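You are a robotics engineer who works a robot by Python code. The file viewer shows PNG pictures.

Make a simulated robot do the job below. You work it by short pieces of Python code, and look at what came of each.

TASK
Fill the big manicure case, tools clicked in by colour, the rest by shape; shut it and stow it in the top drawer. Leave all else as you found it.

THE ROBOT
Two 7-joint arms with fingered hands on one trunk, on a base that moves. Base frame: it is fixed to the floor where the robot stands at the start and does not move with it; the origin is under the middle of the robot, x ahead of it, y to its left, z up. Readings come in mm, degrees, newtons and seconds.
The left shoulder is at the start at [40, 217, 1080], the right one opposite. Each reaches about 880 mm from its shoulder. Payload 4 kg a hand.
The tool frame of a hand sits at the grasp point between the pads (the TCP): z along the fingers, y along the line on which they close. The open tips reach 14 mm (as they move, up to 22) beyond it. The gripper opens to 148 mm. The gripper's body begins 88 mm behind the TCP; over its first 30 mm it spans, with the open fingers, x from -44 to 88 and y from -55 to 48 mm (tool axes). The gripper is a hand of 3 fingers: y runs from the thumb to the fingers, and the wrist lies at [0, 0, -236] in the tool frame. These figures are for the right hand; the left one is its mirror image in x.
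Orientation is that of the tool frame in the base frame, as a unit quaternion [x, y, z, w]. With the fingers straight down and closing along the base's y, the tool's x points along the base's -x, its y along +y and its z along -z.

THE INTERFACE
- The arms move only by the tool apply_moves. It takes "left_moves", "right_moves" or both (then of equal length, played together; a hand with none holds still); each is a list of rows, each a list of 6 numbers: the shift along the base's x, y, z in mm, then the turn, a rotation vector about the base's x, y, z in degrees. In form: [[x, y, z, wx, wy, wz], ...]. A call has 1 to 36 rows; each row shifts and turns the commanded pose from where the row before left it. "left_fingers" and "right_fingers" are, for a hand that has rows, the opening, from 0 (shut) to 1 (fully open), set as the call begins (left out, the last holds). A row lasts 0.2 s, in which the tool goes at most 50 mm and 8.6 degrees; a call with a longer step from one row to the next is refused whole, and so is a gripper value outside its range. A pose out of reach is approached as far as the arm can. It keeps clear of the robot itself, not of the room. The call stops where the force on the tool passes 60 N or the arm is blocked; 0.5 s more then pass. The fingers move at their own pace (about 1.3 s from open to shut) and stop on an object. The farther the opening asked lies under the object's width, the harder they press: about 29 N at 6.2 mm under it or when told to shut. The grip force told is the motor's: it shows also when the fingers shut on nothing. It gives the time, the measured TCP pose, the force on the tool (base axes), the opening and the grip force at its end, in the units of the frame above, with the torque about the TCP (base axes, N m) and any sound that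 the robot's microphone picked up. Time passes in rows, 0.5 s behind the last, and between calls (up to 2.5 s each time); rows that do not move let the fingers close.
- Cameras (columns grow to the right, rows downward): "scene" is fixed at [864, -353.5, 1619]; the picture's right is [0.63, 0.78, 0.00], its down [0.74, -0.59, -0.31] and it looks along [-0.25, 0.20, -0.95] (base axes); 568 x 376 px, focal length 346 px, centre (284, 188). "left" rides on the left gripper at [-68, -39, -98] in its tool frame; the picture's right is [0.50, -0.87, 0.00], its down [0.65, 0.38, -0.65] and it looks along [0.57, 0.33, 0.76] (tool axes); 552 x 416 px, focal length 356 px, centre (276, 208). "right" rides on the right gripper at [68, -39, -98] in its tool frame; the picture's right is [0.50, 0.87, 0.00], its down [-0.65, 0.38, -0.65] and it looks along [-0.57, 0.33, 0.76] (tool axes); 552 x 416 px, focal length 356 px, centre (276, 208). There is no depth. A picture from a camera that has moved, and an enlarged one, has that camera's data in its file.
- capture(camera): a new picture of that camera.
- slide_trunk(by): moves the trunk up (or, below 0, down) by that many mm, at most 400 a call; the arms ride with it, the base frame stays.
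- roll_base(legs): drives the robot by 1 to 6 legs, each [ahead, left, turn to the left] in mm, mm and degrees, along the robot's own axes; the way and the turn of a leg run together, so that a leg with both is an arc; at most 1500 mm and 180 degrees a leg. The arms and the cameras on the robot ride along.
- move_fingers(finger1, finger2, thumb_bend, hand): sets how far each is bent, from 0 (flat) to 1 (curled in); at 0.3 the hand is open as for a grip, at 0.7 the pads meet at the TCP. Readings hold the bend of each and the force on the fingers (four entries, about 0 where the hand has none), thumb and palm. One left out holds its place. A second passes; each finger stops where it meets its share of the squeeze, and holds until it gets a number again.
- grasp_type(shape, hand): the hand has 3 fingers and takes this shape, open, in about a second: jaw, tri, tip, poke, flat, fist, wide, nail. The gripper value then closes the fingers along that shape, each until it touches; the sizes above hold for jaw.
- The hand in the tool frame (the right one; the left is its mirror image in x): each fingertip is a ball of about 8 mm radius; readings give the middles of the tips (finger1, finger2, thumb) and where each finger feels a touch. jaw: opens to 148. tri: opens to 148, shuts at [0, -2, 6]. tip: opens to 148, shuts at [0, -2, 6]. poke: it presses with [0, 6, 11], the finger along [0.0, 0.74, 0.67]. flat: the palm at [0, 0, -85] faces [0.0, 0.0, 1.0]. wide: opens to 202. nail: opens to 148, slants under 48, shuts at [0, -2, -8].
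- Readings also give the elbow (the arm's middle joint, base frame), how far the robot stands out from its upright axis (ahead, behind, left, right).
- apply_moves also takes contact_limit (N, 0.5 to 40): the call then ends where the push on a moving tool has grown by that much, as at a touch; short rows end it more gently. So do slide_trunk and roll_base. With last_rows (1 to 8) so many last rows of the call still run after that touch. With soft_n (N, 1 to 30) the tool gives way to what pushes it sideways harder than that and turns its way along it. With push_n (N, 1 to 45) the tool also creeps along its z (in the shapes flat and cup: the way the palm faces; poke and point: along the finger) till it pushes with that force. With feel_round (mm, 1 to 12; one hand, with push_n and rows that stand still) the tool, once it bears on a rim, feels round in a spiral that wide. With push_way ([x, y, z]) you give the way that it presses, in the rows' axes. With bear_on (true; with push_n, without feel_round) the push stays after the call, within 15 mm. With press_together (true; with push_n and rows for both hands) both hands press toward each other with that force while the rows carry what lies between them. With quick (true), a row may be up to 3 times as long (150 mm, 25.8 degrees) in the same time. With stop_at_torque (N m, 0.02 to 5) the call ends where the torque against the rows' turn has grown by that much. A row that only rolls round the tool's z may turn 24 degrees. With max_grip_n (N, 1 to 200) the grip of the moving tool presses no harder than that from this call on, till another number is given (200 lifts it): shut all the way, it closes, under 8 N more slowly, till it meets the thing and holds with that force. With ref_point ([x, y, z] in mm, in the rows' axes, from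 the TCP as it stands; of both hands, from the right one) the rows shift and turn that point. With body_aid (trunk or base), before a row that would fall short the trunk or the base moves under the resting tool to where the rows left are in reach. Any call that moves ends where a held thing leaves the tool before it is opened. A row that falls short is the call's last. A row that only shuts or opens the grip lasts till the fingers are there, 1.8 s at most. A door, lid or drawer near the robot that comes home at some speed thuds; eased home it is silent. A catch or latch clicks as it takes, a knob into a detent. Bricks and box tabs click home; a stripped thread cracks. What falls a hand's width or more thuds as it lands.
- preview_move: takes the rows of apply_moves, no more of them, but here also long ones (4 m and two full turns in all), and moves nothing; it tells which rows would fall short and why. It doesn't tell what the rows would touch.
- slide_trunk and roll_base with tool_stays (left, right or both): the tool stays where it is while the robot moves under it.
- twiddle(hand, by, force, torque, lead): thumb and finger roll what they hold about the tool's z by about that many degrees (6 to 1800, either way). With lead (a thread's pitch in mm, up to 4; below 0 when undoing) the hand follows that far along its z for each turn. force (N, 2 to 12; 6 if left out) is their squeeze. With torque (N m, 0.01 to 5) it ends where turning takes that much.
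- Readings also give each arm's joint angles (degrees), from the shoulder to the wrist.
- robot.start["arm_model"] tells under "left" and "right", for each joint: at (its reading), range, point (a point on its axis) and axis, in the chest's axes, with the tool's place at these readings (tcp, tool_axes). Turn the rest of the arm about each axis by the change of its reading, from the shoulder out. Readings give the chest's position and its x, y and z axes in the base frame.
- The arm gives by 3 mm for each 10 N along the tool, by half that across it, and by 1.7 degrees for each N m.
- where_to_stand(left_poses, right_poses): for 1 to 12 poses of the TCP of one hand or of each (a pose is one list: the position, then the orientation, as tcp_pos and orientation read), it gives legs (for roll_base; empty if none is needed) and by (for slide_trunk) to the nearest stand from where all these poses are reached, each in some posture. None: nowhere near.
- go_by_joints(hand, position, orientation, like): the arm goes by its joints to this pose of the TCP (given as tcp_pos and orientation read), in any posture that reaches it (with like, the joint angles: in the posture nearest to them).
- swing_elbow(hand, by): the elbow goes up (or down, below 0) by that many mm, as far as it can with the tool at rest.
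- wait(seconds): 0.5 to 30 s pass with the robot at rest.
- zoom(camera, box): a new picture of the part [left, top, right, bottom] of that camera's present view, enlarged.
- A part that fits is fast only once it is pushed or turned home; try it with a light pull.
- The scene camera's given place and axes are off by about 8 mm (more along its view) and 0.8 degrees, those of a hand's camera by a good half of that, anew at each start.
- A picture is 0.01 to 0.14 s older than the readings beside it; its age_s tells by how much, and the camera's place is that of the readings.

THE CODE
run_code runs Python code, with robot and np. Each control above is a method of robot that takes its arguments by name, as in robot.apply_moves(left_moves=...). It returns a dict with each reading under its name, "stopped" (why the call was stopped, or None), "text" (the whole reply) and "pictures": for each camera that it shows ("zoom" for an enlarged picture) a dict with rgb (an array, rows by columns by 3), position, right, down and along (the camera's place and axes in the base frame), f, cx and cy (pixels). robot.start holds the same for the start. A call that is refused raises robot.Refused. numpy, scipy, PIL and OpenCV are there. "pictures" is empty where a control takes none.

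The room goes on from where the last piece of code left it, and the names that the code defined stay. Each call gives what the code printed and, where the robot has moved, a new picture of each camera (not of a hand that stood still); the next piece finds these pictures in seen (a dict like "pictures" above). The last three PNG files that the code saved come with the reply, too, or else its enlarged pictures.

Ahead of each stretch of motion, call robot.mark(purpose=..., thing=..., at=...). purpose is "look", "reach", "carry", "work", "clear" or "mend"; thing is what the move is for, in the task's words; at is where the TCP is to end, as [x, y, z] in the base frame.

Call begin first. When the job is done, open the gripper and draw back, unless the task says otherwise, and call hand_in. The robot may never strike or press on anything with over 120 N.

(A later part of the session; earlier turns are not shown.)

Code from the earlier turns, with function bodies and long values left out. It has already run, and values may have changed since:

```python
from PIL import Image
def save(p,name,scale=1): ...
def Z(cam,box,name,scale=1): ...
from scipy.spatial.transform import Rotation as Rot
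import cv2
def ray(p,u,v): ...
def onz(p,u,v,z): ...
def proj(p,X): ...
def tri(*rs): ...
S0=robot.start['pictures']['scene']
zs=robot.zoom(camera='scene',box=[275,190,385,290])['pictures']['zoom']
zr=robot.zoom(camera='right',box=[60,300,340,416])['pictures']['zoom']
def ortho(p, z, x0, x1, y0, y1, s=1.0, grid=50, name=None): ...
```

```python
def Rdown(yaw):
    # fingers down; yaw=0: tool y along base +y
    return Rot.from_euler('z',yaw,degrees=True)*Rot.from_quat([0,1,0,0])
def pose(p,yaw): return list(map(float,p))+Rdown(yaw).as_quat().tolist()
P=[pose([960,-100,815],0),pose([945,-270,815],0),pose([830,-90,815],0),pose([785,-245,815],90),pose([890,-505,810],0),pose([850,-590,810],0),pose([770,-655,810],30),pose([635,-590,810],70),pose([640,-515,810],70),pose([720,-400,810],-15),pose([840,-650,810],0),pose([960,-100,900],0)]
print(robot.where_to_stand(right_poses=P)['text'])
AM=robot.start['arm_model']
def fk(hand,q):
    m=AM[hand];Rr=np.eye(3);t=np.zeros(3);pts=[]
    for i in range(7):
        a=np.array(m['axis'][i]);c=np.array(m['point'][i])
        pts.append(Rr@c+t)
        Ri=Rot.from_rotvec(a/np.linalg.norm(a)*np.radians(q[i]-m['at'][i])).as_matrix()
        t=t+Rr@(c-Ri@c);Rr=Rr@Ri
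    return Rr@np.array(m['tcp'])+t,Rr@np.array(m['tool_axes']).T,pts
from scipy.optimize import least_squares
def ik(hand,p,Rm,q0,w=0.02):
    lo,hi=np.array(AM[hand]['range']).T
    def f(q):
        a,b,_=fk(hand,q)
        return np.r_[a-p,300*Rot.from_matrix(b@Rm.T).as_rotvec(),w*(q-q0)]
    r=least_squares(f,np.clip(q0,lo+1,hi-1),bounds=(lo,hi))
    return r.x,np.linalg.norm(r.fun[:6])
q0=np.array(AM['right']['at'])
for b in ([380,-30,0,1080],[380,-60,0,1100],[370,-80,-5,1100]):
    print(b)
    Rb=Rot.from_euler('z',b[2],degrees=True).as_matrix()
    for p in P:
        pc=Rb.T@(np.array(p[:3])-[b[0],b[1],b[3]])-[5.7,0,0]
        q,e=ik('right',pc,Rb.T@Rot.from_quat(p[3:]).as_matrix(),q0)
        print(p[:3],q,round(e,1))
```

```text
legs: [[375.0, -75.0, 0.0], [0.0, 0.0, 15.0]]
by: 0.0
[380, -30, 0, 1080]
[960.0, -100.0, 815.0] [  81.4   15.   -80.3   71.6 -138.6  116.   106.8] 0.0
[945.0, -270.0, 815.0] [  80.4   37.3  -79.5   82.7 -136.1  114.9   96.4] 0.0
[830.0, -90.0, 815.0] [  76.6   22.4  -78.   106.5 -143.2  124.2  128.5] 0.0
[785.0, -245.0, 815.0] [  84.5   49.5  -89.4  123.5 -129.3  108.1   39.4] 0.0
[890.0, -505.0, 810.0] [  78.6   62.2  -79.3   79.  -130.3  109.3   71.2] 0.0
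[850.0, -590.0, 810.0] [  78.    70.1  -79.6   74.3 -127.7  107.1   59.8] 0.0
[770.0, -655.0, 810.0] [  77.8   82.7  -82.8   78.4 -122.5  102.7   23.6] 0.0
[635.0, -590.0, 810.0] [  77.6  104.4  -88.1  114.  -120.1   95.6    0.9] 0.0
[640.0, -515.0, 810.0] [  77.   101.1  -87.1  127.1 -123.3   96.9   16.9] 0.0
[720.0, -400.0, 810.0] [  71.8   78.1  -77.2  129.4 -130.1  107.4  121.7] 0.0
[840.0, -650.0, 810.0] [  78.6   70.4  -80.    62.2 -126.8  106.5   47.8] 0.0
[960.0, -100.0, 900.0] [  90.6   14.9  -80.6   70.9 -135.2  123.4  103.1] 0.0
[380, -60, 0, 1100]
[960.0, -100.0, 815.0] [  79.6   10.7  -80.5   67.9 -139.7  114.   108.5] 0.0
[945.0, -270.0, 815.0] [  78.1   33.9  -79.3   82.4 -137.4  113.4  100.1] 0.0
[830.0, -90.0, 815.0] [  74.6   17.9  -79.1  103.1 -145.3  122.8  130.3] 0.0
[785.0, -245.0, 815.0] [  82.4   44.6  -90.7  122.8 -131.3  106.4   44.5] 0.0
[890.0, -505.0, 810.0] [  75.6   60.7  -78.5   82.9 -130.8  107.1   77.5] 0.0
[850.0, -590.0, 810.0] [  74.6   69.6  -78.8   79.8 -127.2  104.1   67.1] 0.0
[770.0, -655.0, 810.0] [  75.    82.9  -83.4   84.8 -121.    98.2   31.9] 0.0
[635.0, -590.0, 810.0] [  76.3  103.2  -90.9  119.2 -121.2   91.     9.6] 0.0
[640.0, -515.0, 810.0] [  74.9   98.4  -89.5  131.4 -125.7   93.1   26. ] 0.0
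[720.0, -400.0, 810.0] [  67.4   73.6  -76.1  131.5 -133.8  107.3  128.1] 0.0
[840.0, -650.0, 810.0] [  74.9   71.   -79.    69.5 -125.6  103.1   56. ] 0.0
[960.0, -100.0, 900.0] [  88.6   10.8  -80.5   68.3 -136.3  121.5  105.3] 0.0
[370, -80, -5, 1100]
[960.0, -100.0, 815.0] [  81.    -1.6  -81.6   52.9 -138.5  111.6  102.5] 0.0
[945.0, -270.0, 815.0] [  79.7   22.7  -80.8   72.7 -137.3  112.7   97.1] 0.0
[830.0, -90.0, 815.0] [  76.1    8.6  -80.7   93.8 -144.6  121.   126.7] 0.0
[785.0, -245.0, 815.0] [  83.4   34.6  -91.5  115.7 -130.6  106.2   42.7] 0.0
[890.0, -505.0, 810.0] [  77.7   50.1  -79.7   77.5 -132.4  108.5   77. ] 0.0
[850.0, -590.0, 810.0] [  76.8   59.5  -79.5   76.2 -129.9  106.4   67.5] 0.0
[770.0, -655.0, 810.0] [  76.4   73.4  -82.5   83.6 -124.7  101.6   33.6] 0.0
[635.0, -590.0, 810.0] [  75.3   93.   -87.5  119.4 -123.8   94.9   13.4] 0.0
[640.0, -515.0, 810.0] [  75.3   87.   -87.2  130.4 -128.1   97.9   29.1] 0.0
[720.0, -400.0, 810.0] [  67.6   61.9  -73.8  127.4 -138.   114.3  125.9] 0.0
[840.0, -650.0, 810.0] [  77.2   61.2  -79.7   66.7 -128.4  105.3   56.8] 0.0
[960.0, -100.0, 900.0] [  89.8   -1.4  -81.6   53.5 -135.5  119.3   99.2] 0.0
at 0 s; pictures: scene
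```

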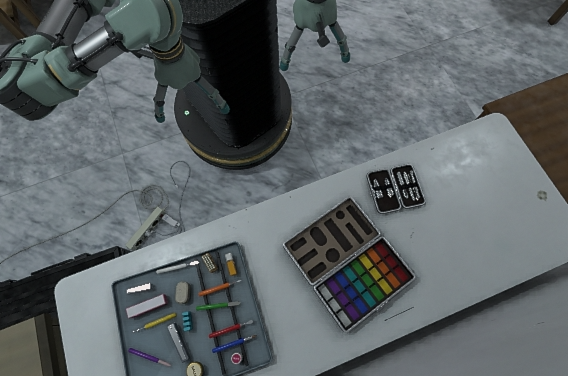

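```python
import pickle
def hires(cam,box=None,k=4):
    """mosaic of enlarged pictures -> one big picture dict"""
    base=robot.capture(camera=cam)['pictures'][cam]
    H,W=base['rgb'].shape[:2]
    if box is None: box=[0,0,W,H]
    tw,th=W/k,H/k
    out=np.zeros((int((box[3]-box[1])*k),int((box[2]-box[0])*k),3),np.uint8)
    P=dict(base);P['f']=base['f']*k;P['cx']=(base['cx']-box[0])*k;P['cy']=(base['cy']-box[1])*k
    ys=np.arange(box[1],box[3]-1e-6,th);xs=np.arange(box[0],box[2]-1e-6,tw)
    for y in ys:
        for x in xs:
            x_=min(x,W-tw);y_=min(y,H-th)
            z=robot.zoom(camera=cam,box=[float(x_),float(y_),float(x_+tw),float(y_+th)])['pictures']['zoom']
            s=P['f']/z['f']
            M=np.array([[s,0,P['cx']-s*z['cx']+0.5*s-0.5],[0,s,P['cy']-s*z['cy']+0.5*s-0.5]])
            w=cv2.warpAffine(np.ascontiguousarray(z['rgb']).astype(np.uint8),M,(out.shape[1],out.shape[0]),flags=cv2.INTER_LINEAR,borderMode=cv2.BORDER_REPLICATE)
            m=cv2.warpAffine(np.ones(z['rgb'].shape[:2],np.uint8),M,(out.shape[1],out.shape[0]),flags=cv2.INTER_NEAREST)
            out[m>0]=w[m>0]
    P['rgb']=out
    return P
SH=hires('scene',[50,110,568,376],5)
RH0=hires('right',None,3)
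pickle.dump((SH,RH0),open('start.pkl','wb'))
print(SH['rgb'].shape)
ortho(SH,808,580,960,-720,-340,3,50,'a.png')
ortho(SH,818,740,1040,-310,-50,4,50,'b.png')
robot.mark(purpose='reach',thing='tray of manicure tools and the big case',at=[747,-279,952])
r=robot.roll_base(legs=[[370,-30,0]])
print(r['text'])
```

```text
(1330, 2590, 3)
time_s: 3.3
left_tcp_pos: [830.6, 16.0, 961.4]
left_orientation: [-0.002, 1.0, 0.001, -0.002]
left_contact_force: [-0.8, 1.1, -1.2]
left_moment: [0.01, 0.03, 0.01]
left_finger_gap: 147.7
left_grip_force: 0.1
left_shape: jaw
left_bend: [0.3, 0.3, 0.3]
left_finger forces: [0.0, 0.1, 0.0, 0.1, 0.0, 0.0]
left_fingertips: [[-70.2, 40.7, 5.8], [71.3, 40.9, 5.7], [0.1, -82.0, 5.9]]
left_joint angles: [105.2, 20.8, -88.2, 102.3, -112.9, 115.2, -45.9]
left_elbow: [757.0, 287.9, 1178.1]
right_tcp_pos: [756.6, -279.7, 951.5]
right_orientation: [0.0, 1.0, 0.001, -0.001]
right_contact_force: [0.6, -0.3, -0.1]
right_moment: [0.02, 0.0, 0.01]
right_finger_gap: 148.1
right_grip_force: 0.0
right_shape: jaw
right_bend: [0.3, 0.3, 0.3]
right_finger forces: [0.0, 0.0, 0.1, 0.1, 0.0, 0.0]
right_fingertips: [[70.9, 41.2, 6.4], [-70.5, 41.8, 6.6], [0.3, -82.3, 6.0]]
right_joint angles: [92.7, 54.1, -69.7, 126.4, -126.1, 136.0, 113.8]
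right_elbow: [656.6, -523.8, 1102.6]
trunk travel left (down, up): [-250.0, 256.0]
robot x, y, heading: [376.6, -28.5, 0.1]
stands out: [545.0, 276.0, 373.0, 569.0]
chest position: [384.3, -31.4, 1079.4]
chest axes: [[1.0, 0.0006, -0.0049], [-0.0006, 1.0, 0.0011], [0.0049, -0.0011, 1.0]]
at 3 s; pictures: scene, right, left, a.png, b.png
```

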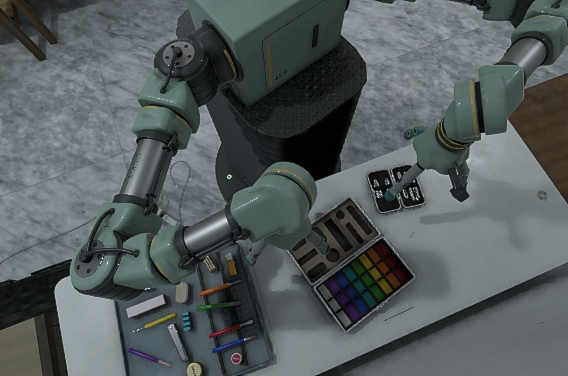

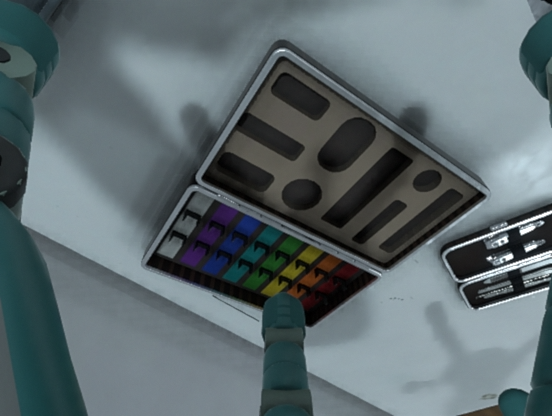

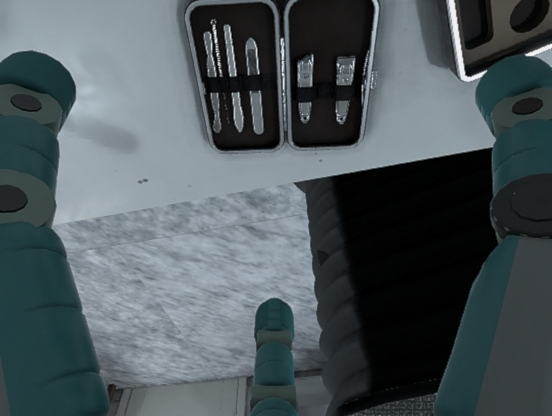

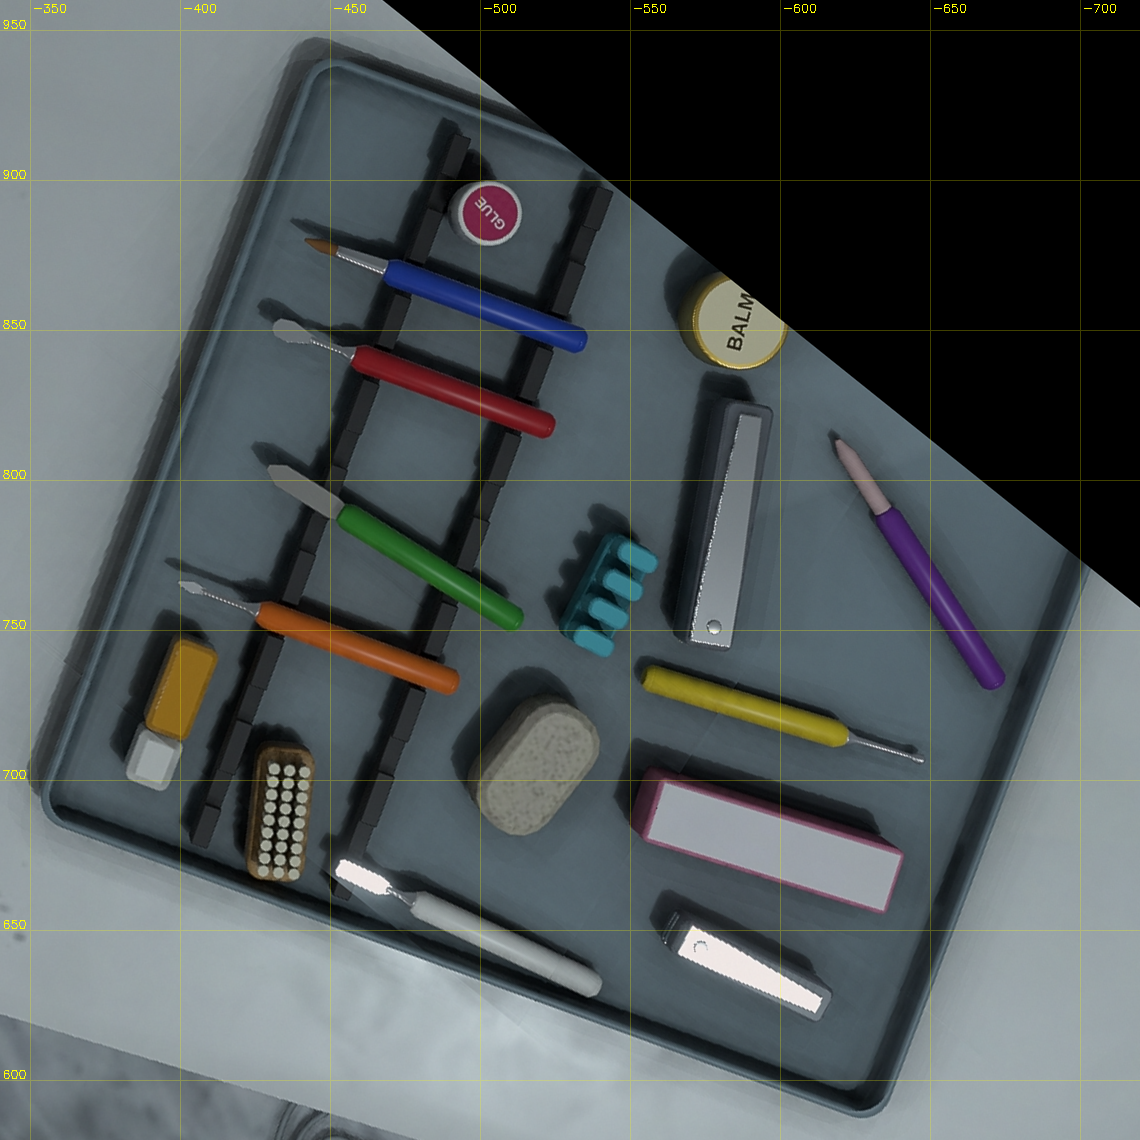

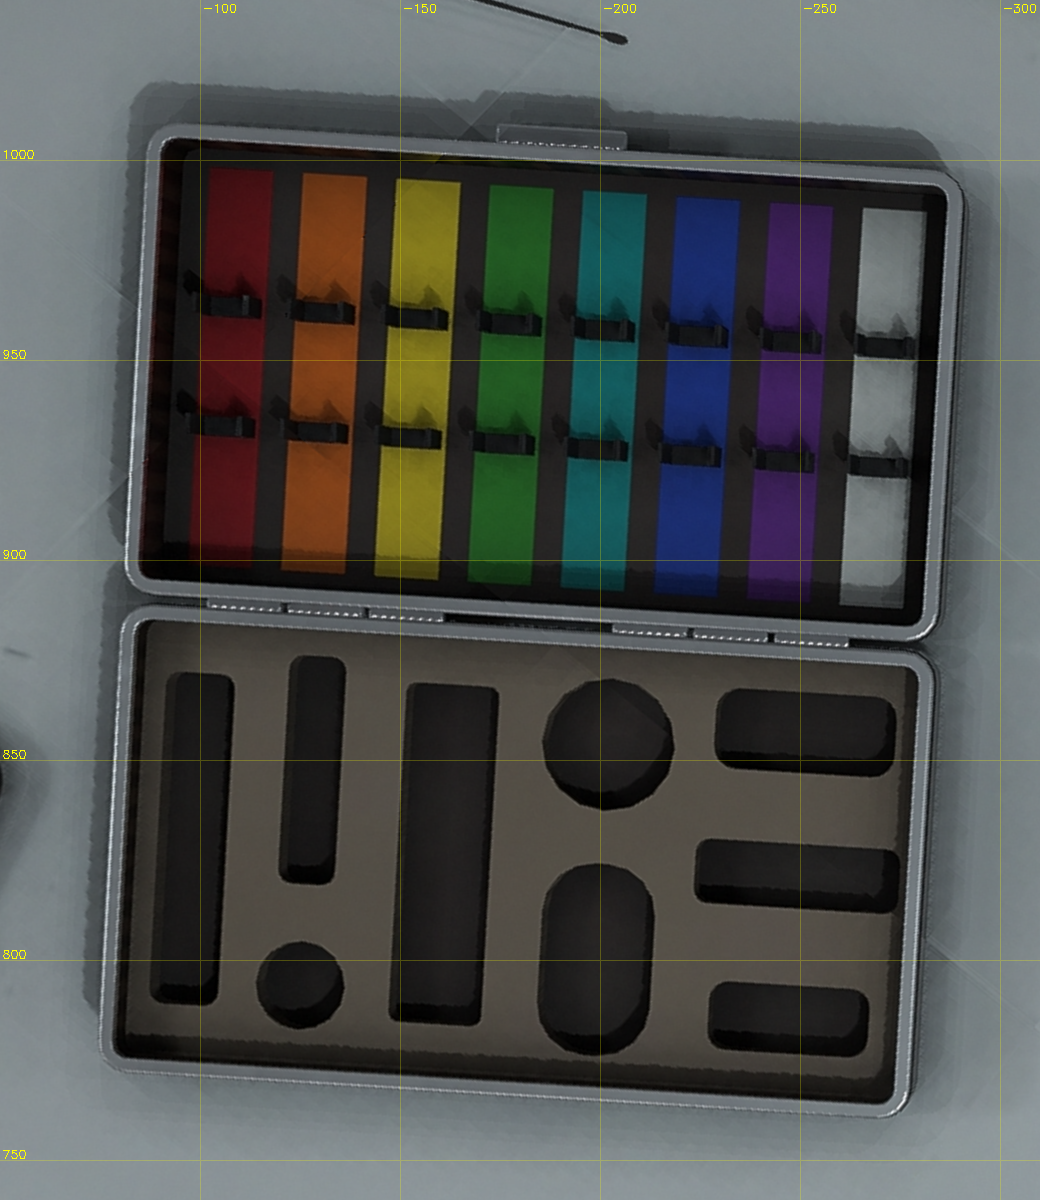

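```python
LOG=[]
def state(r):
    global ST
    ST=r; LOG.append({k:v for k,v in r.items() if k not in('pictures',)}); return r
state(r)
VIEWS={}
def view(name,cam='right',k=3,box=None):
    P=hires(cam,box,k); P['tcp']=np.array(ST[cam+'_tcp_pos']) if cam!='scene' else None
    P['quat']=np.array(ST[cam+'_orientation']) if cam!='scene' else None
    P['tips']=np.array(ST[cam+'_fingertips']) if cam!='scene' else None
    VIEWS[name]=P; return P
V1=view('v1',k=4)
VL1=view('l1','left',k=3)
RH0['tcp']=np.array(robot.start['right_tcp_pos']);RH0['quat']=np.array(robot.start['right_orientation']);VIEWS['v0']=RH0
def crop(P,box,name,s=1):
    im=Image.fromarray(P['rgb'][box[1]:box[3],box[0]:box[2]])
    if s!=1: im=im.resize((int(im.width*s),int(im.height*s)),Image.LANCZOS)
    im.save(name)
crop(V1,[500,100,2000,1350],'a.png')
pb=Z('right',[135,175,255,285],'b.png',2)
print({k:v for k,v in V1.items() if k!='rgb'})
print(repr(r['right_tcp_pos']),repr(r['right_orientation']), repr(seen['right']['position']),repr(seen['right']['along']))
```

```text
{'position': array([ 690.8, -319.2, 1048.9]), 'right': array([-0.5,  0.9,  0. ]), 'down': array([0.7, 0.4, 0.7]), 'along': array([ 0.6,  0.3, -0.8]), 'f': 1426.0, 'cx': 1104.0, 'cy': 832.0, 'age_s': 0.023, 'tcp': array([ 756.6, -279.7,  951.5]), 'quat': array([ 0.,  1.,  0., -0.]), 'tips': array([[ 70.9,  41.2,   6.4],
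       [-70.5,  41.8,   6.6],
       [  0.3, -82.3,   6. ]])}
[756.6, -279.7, 951.5] [0.0, 1.0, 0.001, -0.001] array([ 690.8, -319.2, 1048.9]) array([ 0.6,  0.3, -0.8])
at 3 s; pictures: a.png, b.png
```

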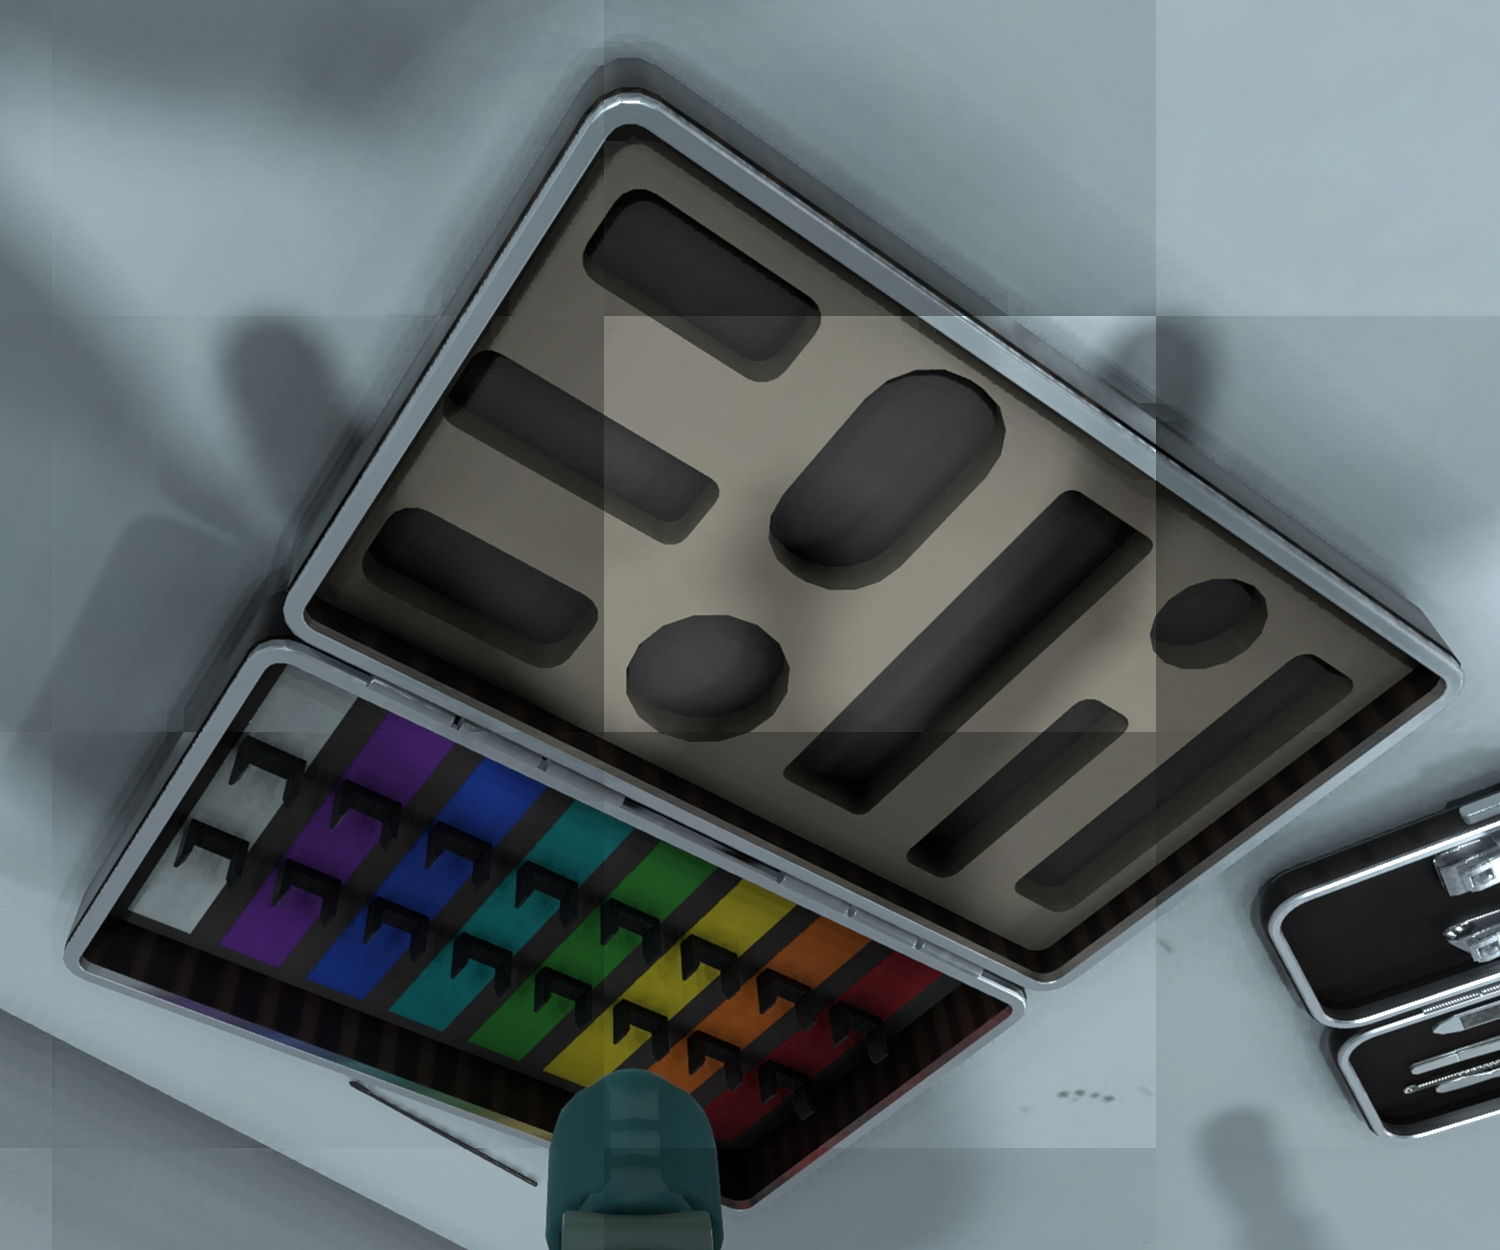

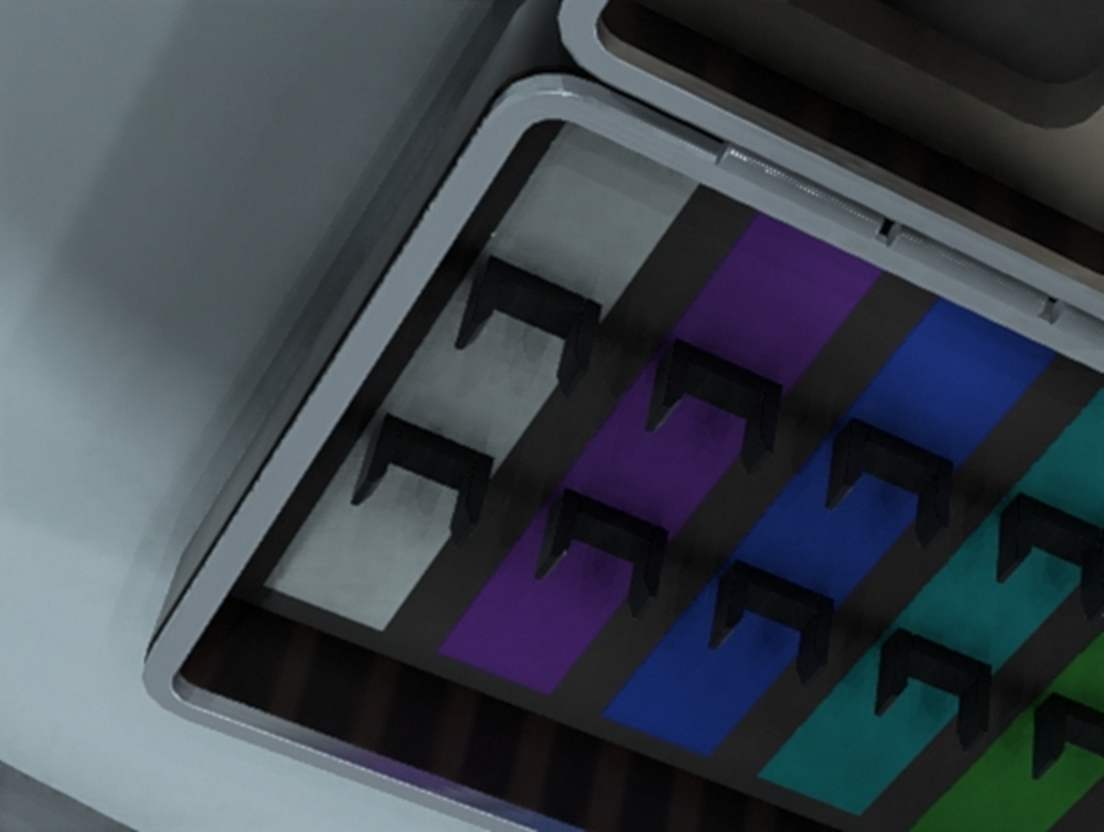

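```python
np.set_printoptions(precision=2,suppress=True,linewidth=170)
c=robot.capture(camera='right'); print(c.keys()); print(c['text'])
with np.printoptions(precision=5):
    for k in ('position','right','down','along'): print(k,c['pictures']['right'][k],seen['right'][k])
import inspect
print([m for m in dir(robot) if not m.startswith('_')])
print(robot.preview_move(right_moves=[[0,-350,-20,0,0,0]])['text'])
```

```text
dict_keys(['stopped', 'text', 'taken', 'pictures'])
taken
position [ 690.8 -319.2 1048.9] [ 690.8 -319.2 1048.9]
right [-0.4996  0.8663  0.0033] [-0.4996  0.8663  0.0033]
down [0.6589 0.3774 0.6507] [0.6589 0.3774 0.6507]
along [ 0.5625  0.3273 -0.7593] [ 0.5625  0.3273 -0.7593]
['Refused', 'start']
every row is in reach
right fingertips at the last pose, as now bent (base frame): [[684.0, -588.0, 927.0], [826.0, -588.0, 927.0], [756.0, -711.0, 927.0]]
at 3 s; pictures: scene
```

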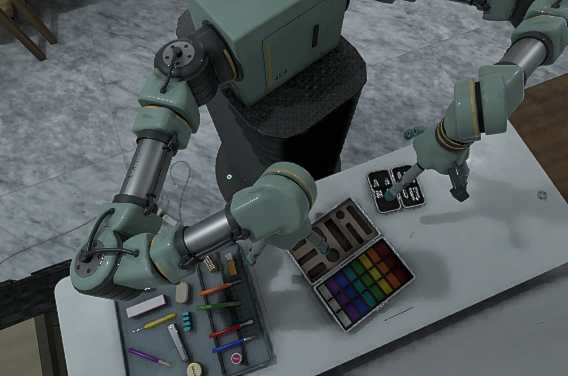

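```python
r=state(robot.wait(seconds=0.5)); print(r['text'])
c=robot.capture(camera='right')['pictures']['right']
with np.printoptions(precision=5):
    for k in ('position','right','down','along'): print(k,c[k])
d=c['rgb'].astype(float)-seen['right']['rgb'].astype(float); print(np.abs(d).mean())
```

```text
time_s: 3.8
left_tcp_pos: [829.7, 17.5, 963.2]
left_orientation: [-0.001, 1.0, 0.001, -0.001]
left_contact_force: [-0.8, 0.2, 0.4]
left_mean force: [-0.01, -0.09, 0.01]
left_moment: [0.01, 0.02, -0.01]
left_finger_gap: 147.7
left_grip_force: 0.0
left_shape: jaw
left_bend: [0.3, 0.3, 0.3]
left_finger forces: [0.0, 0.1, 0.1, 0.1, 0.0, 0.1]
left_fingertips: [[-70.2, 40.7, 5.8], [71.3, 40.9, 5.7], [0.1, -82.0, 5.9]]
left_joint angles: [105.3, 20.8, -88.2, 102.4, -112.9, 115.2, -45.9]
left_elbow: [757.0, 287.9, 1178.1]
right_tcp_pos: [754.8, -279.7, 951.4]
right_orientation: [0.0, 1.0, 0.001, -0.001]
right_contact_force: [0.5, 0.7, 0.1]
right_mean force: [0.15, 0.28, -0.02]
right_moment: [0.0, 0.0, 0.01]
right_finger_gap: 148.1
right_grip_force: 0.0
right_shape: jaw
right_bend: [0.3, 0.3, 0.3]
right_finger forces: [0.0, 0.1, 0.1, 0.1, 0.0, 0.0]
right_fingertips: [[70.9, 41.2, 6.4], [-70.5, 41.8, 6.6], [0.3, -82.3, 6.0]]
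right_joint angles: [92.7, 54.1, -69.7, 126.5, -126.1, 136.0, 113.8]
right_elbow: [656.6, -523.8, 1102.6]
trunk travel left (down, up): [-250.0, 256.0]
robot x, y, heading: [376.6, -28.4, 0.1]
stands out: [545.0, 276.0, 373.0, 569.0]
chest position: [383.8, -31.3, 1079.4]
chest axes: [[1.0, 0.0005, -0.0044], [-0.0005, 1.0, 0.001], [0.0044, -0.001, 1.0]]
position [ 689.5 -318.9 1048.5]
right [-0.5011  0.8654  0.0034]
down [0.6564 0.3776 0.6532]
along [ 0.564   0.3296 -0.7571]
4.164834750092902
at 4 s; pictures: scene
```

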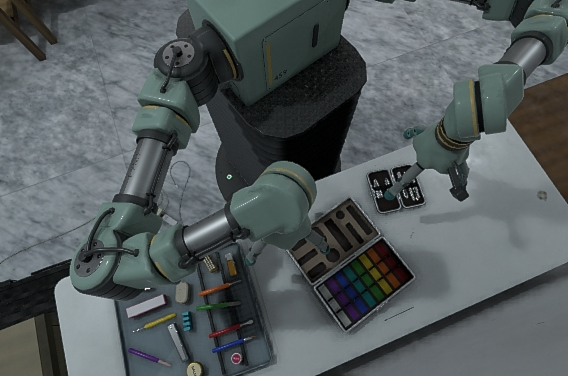

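```python
V1=view('v1',k=4)
from scipy.spatial.transform import Slerp
CMD={'right':[np.array([755.5,-279.5,951.6]),Rot.from_quat([0,1,0.0005,-0.001])],'left':[np.array([829.0,16.7,962.2]),Rot.from_quat([-0.001,1,0.0005,-0.001])]}
def meas(h,r=None):
    r=r or ST
    return np.array(r[h+'_tcp_pos'],float),Rot.from_quat(r[h+'_orientation'])
def dense(p0,R0,wps,blend=25):
    P=[np.array(p0,float)];Rs=[R0]
    for w in wps:
        P.append(np.array(w[0],float));Rs.append(w[1] if w[1] is not None else Rs[-1])
    ps=[];qs=[]
    n=len(P)
    def at(i,t):
        return P[i]+(P[i+1]-P[i])*t, Rot.from_rotvec((Rs[i+1]*Rs[i].inv()).as_rotvec()*t)*Rs[i]
    L=[max(np.linalg.norm(P[i+1]-P[i]),1e-6) for i in range(n-1)]
    a=[0.0]*(n-1);b=[1.0]*(n-1)
    for i in range(1,n-1):
        d=min(blend,L[i-1]*.45,L[i]*.45); b[i-1]=1-d/L[i-1]; a[i]=d/L[i]
    for i in range(n-1):
        for t in np.linspace(a[i],b[i],40):
            p,R=at(i,t);ps.append(p);qs.append(R)
        if i<n-2:
            pa,Ra=at(i,b[i]);pb,Rb=at(i+1,a[i+1])
            for t in np.linspace(0,1,14)[1:-1]:
                ps.append((1-t)**2*pa+2*t*(1-t)*P[i+1]+t*t*pb)
                va=(Ra*Rs[i+1].inv()).as_rotvec();vb=(Rb*Rs[i+1].inv()).as_rotvec()
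                qs.append(Rot.from_rotvec((1-t)**2*va+t*t*vb)*Rs[i+1])
    return np.array(ps),Rot.concatenate(qs)
def plan(h,wps,v=42,w=7.8,n=None,blend=25,ease=1.5):
    p0,R0=CMD[h]
    ps,qs=dense(p0,R0,wps,blend)
    dp=np.linalg.norm(np.diff(ps,axis=0),axis=1);dw=np.degrees((qs[1:]*qs[:-1].inv()).magnitude())
    c=np.r_[0,np.cumsum(np.maximum(dp/v,dw/w)+1e-9)];T=c[-1]
    N=max(1,int(np.ceil(T+ease))) if n is None else n
    e=min(ease,N/2)
    tt=np.linspace(0,N,N*20+1)
    vel=np.minimum(1,np.minimum(tt,N-tt)/max(e,1e-6)) if e>0 else np.ones_like(tt)
    s=np.r_[0,np.cumsum((vel[1:]+vel[:-1])/2)];s=(s/s[-1]*T)[::20];s[-1]=T
    pp=np.stack([np.interp(s,c,ps[:,k]) for k in range(3)],1);RR=Slerp(c,qs)(np.clip(s,0,T))
    rows=np.c_[np.diff(pp,axis=0),np.degrees((RR[1:]*RR[:-1].inv()).as_rotvec())]
    return rows
def advance(h,rows):
    p,R=CMD[h]
    for q in rows:
        p=p+np.array(q[:3]);R=Rot.from_rotvec(np.radians(q[3:]))*R
    CMD[h]=[p,R]
def brief(r,hs=('right',)):
    for h in hs:
        p,R=meas(h,r)
        print(h,'t',r['time_s'],'tcp',p,'err',p-CMD[h][0],'rot',np.degrees((R*CMD[h][1].inv()).as_rotvec()),'F',r[h+'_contact_force'],r.get(h+'_mean force',''),'gap',r[h+'_finger_gap'],'grip',r[h+'_grip_force'],'stopped',r['stopped'])
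    known=('left_','right_','time_s','trunk travel','robot x','stands out','chest ')
    for l in r['text'].split('\n'):
        if not l.startswith(known) or 'touch' in l: print('  >>',l)
def run(rows,show=True,**kw):
    a={h+'_moves':np.round(np.asarray(q,float),4).tolist() for h,q in rows.items()}
    r=state(robot.apply_moves(**a,**kw))
    for h,q in rows.items():
        if r['stopped'] or 'push_n' in kw or 'soft_n' in kw:
            advance(h,q); p,R=meas(h,r)
            keepR=np.degrees((R*CMD[h][1].inv()).magnitude())<1.2 and 'soft_n' not in kw
            CMD[h]=[p,CMD[h][1] if keepR else R]
        else: advance(h,q)
    r['_cmd']={h:(CMD[h][0].copy(),CMD[h][1].as_quat()) for h in CMD}; LOG[-1]['_cmd']=r['_cmd']
    LOG[-1]['_cam']={c:{k:v for k,v in p.items() if k!='rgb'} for c,p in r['pictures'].items()}
    if show: brief(r,tuple(rows))
    return r
def go(h,wps,v=42,w=7.8,blend=25,ease=1.5,hold=0,**kw):
    rows=plan(h,wps,v,w,blend=blend,ease=ease)
    if hold: rows=np.r_[rows,np.zeros((hold,6))]
    return run({h:rows},**kw)
# left hand: out of the way, camera facing the case
cam=np.array([690,215,1020.]);tgt=np.array([880,-180,810.]);d=(tgt-cam)/np.linalg.norm(tgt-cam)
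az=np.degrees(np.arctan2(d[1],d[0]));el=np.degrees(np.arcsin(-d[2]))
RL=Rot.from_rotvec(np.radians(49.1-el)*np.array([np.sin(np.radians(az)),-np.cos(np.radians(az)),0]))*Rdown(az-150+360)
pL=cam-RL.apply([-68,-39,-98]);print(pL,RL.apply([.567,.327,.756]),d)
rl=plan('left',[(pL,RL)]);print(len(rl))
print(robot.preview_move(left_moves=rl.tolist())['text'])
```

```text
[738.3  115.1  961.39] [ 0.39 -0.81 -0.43] [ 0.39 -0.81 -0.43]
21
every row is in reach
left fingertips at the last pose, as now bent (base frame): [[657.0, 117.0, 942.0], [770.0, 46.0, 991.0], [785.0, 178.0, 942.0]]
at 4 s; pictures: scene, 101_zoom.png, 102_zoom.png, 103_zoom.png
```

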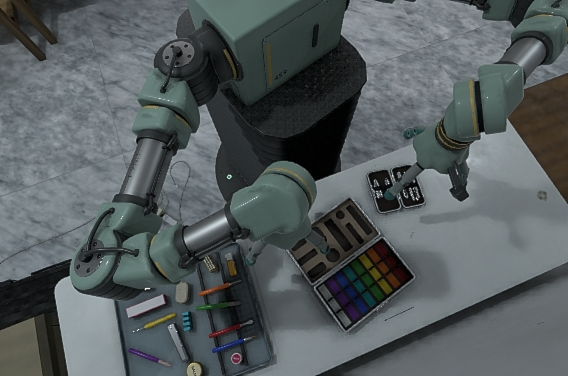

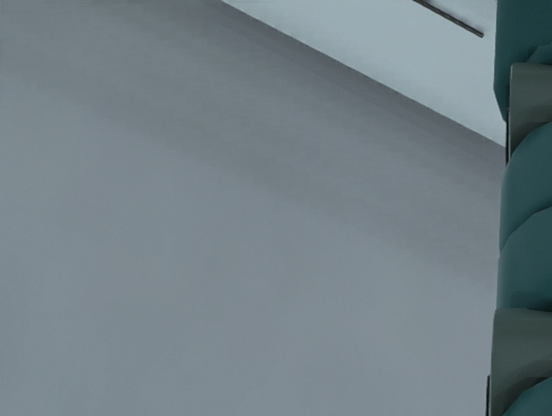

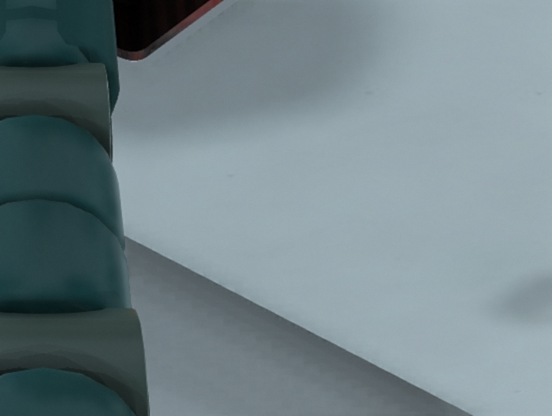

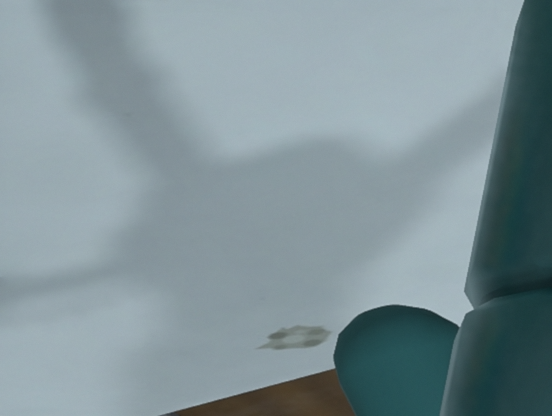

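```python
robot.mark(purpose='reach',thing='pumice stone (left hand makes room)',at=[685,-545,930])
rr=plan('right',[([685,-545,930],Rdown(-32))],n=len(rl))
r=run({'right':rr,'left':rl})
V2=view('v2',k=4);VL2=view('l2','left',k=3)
crop(V2,[0,0,2208,1664],'a.png',.65)
for c in('right','left'):
    p=r['pictures'][c];print(c,p['position']-(CMD[c][0]+CMD[c][1].apply([68 if c=='right' else -68,-39,-98])))
print(r['right_joint angles'],r['left_joint angles'],r['chest position'])
```

```text
right t 9.3 tcp [ 683.7 -542.4  932.7] err [-1.3  2.6  2.7] rot [ 0.05 -0.25  0.09] F [0.6, -0.5, 0.2]  gap 148.1 grip 0.0 stopped None
left t 9.3 tcp [736.3 116.7 962.5] err [-2.    1.6   1.11] rot [ 0.09  0.12 -0.17] F [-0.5, 0.6, 0.6]  gap 147.7 grip 0.1 stopped None
  >> left joints allow a turn about the tool's z of: [280.0, -90.0]
  >> right joints allow a turn about the tool's z of: [80.0, -260.0]
Traceback (most recent call last):
  File "code14", line 8, in <module>
    p=r['pictures'][c];print(c,p['position']-(CMD[c][0]+CMD[c][1].apply([68 if c=='right' else -68,-39,-98])))
      ~~~~~~~~~~~~~^^^
KeyError: 'right'
at 9 s; pictures: scene, right, left, a.png
```

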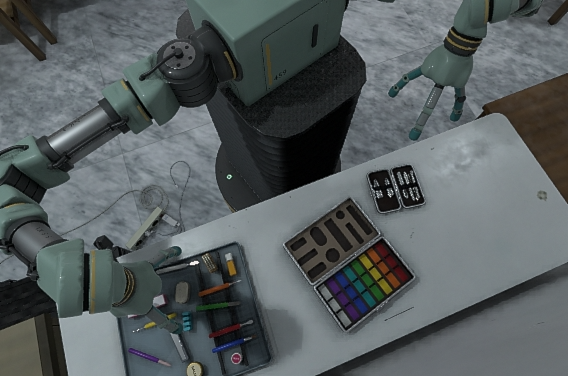

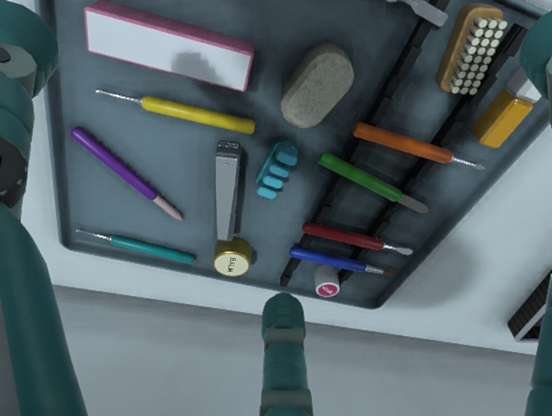

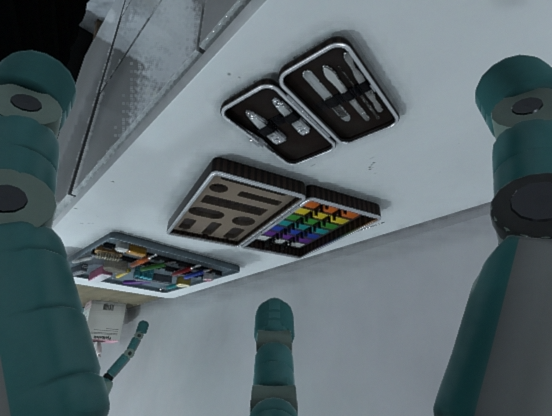

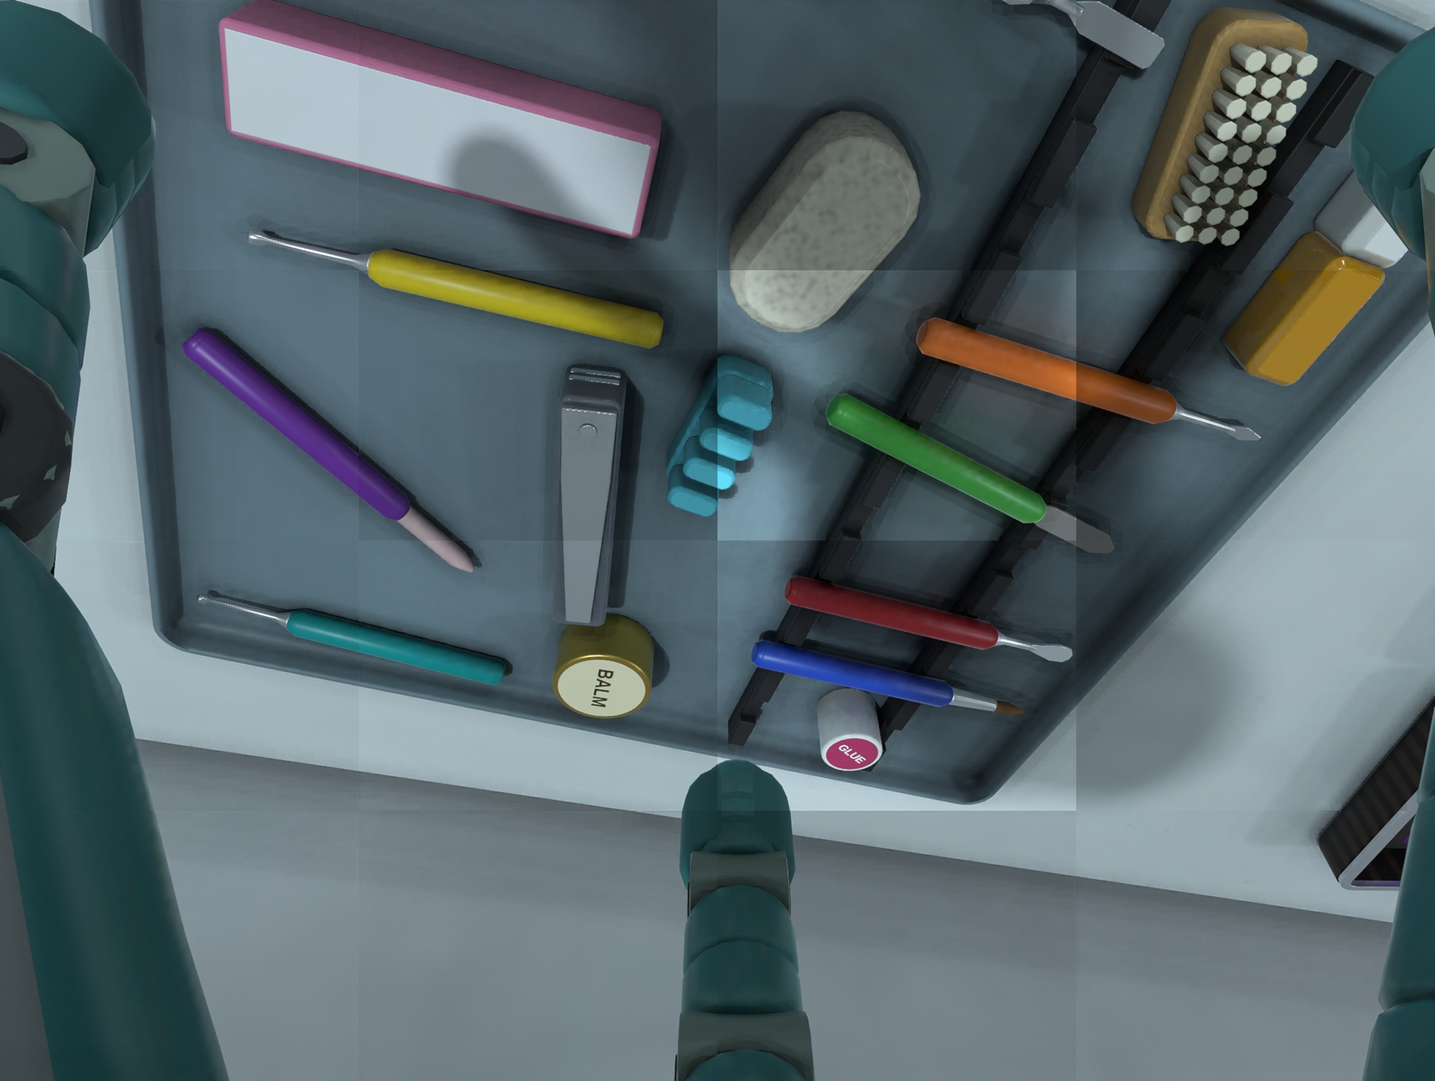

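```python
for c in('right','left'):
    p=seen[c];print(c,p['position']-(CMD[c][0]+CMD[c][1].apply([68 if c=='right' else -68,-39,-98])))
print(r['right_joint angles'],r['left_joint angles'],r['chest position'])
VIEWS['s']=SH
def orth(P,c,half,s,ang=0,img=None):
    hx,hy=(half,half) if np.isscalar(half) else half
    H=int(round(2*hx*s));W=int(round(2*hy*s))
    a=hx-(np.arange(H)+.5)/s;b=hy-(np.arange(W)+.5)/s
    ca,sa=np.cos(np.radians(ang)),np.sin(np.radians(ang))
    X=np.stack([c[0]+a[:,None]*ca-b[None,:]*sa,c[1]+a[:,None]*sa+b[None,:]*ca,np.full((H,W),float(c[2]))],-1)
    uv=proj(P,X).astype(np.float32)-0.5
    return cv2.remap(P['rgb'] if img is None else img,uv[...,0],uv[...,1],cv2.INTER_CUBIC)
def sheet(ims,name,cols=3):
    h=max(i.shape[0] for i in ims);w=max(i.shape[1] for i in ims);rows=(len(ims)+cols-1)//cols
    out=np.zeros((rows*(h+4),cols*(w+4),3),np.uint8)
    for k,i in enumerate(ims): out[(k//cols)*(h+4):(k//cols)*(h+4)+i.shape[0],(k%cols)*(w+4):(k%cols)*(w+4)+i.shape[1]]=i
    Image.fromarray(out).save(name)
def gam(im,g=.6): return (255*(im/255.)**g).astype(np.uint8)
sheet([gam(orth(VIEWS[k],[890,-180,812],(140,120),2.4)) for k in ('s','v0','v1','l2')],'a.png',2)
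sheet([gam(orth(VIEWS[k],[770,-540,808],(190,200),1.7)) for k in ('s','v2')],'b.png',2)
```

```text
right [0.03 1.74 2.6 ]
left [0.  0.9 2. ]
[88.9, 93.9, -70.9, 114.4, -132.5, 134.6, 93.3] [78.5, 48.7, -48.8, 139.0, -119.7, 117.7, 105.3] [382.2, -30.6, 1077.8]
at 9 s; pictures: a.png, b.png
```

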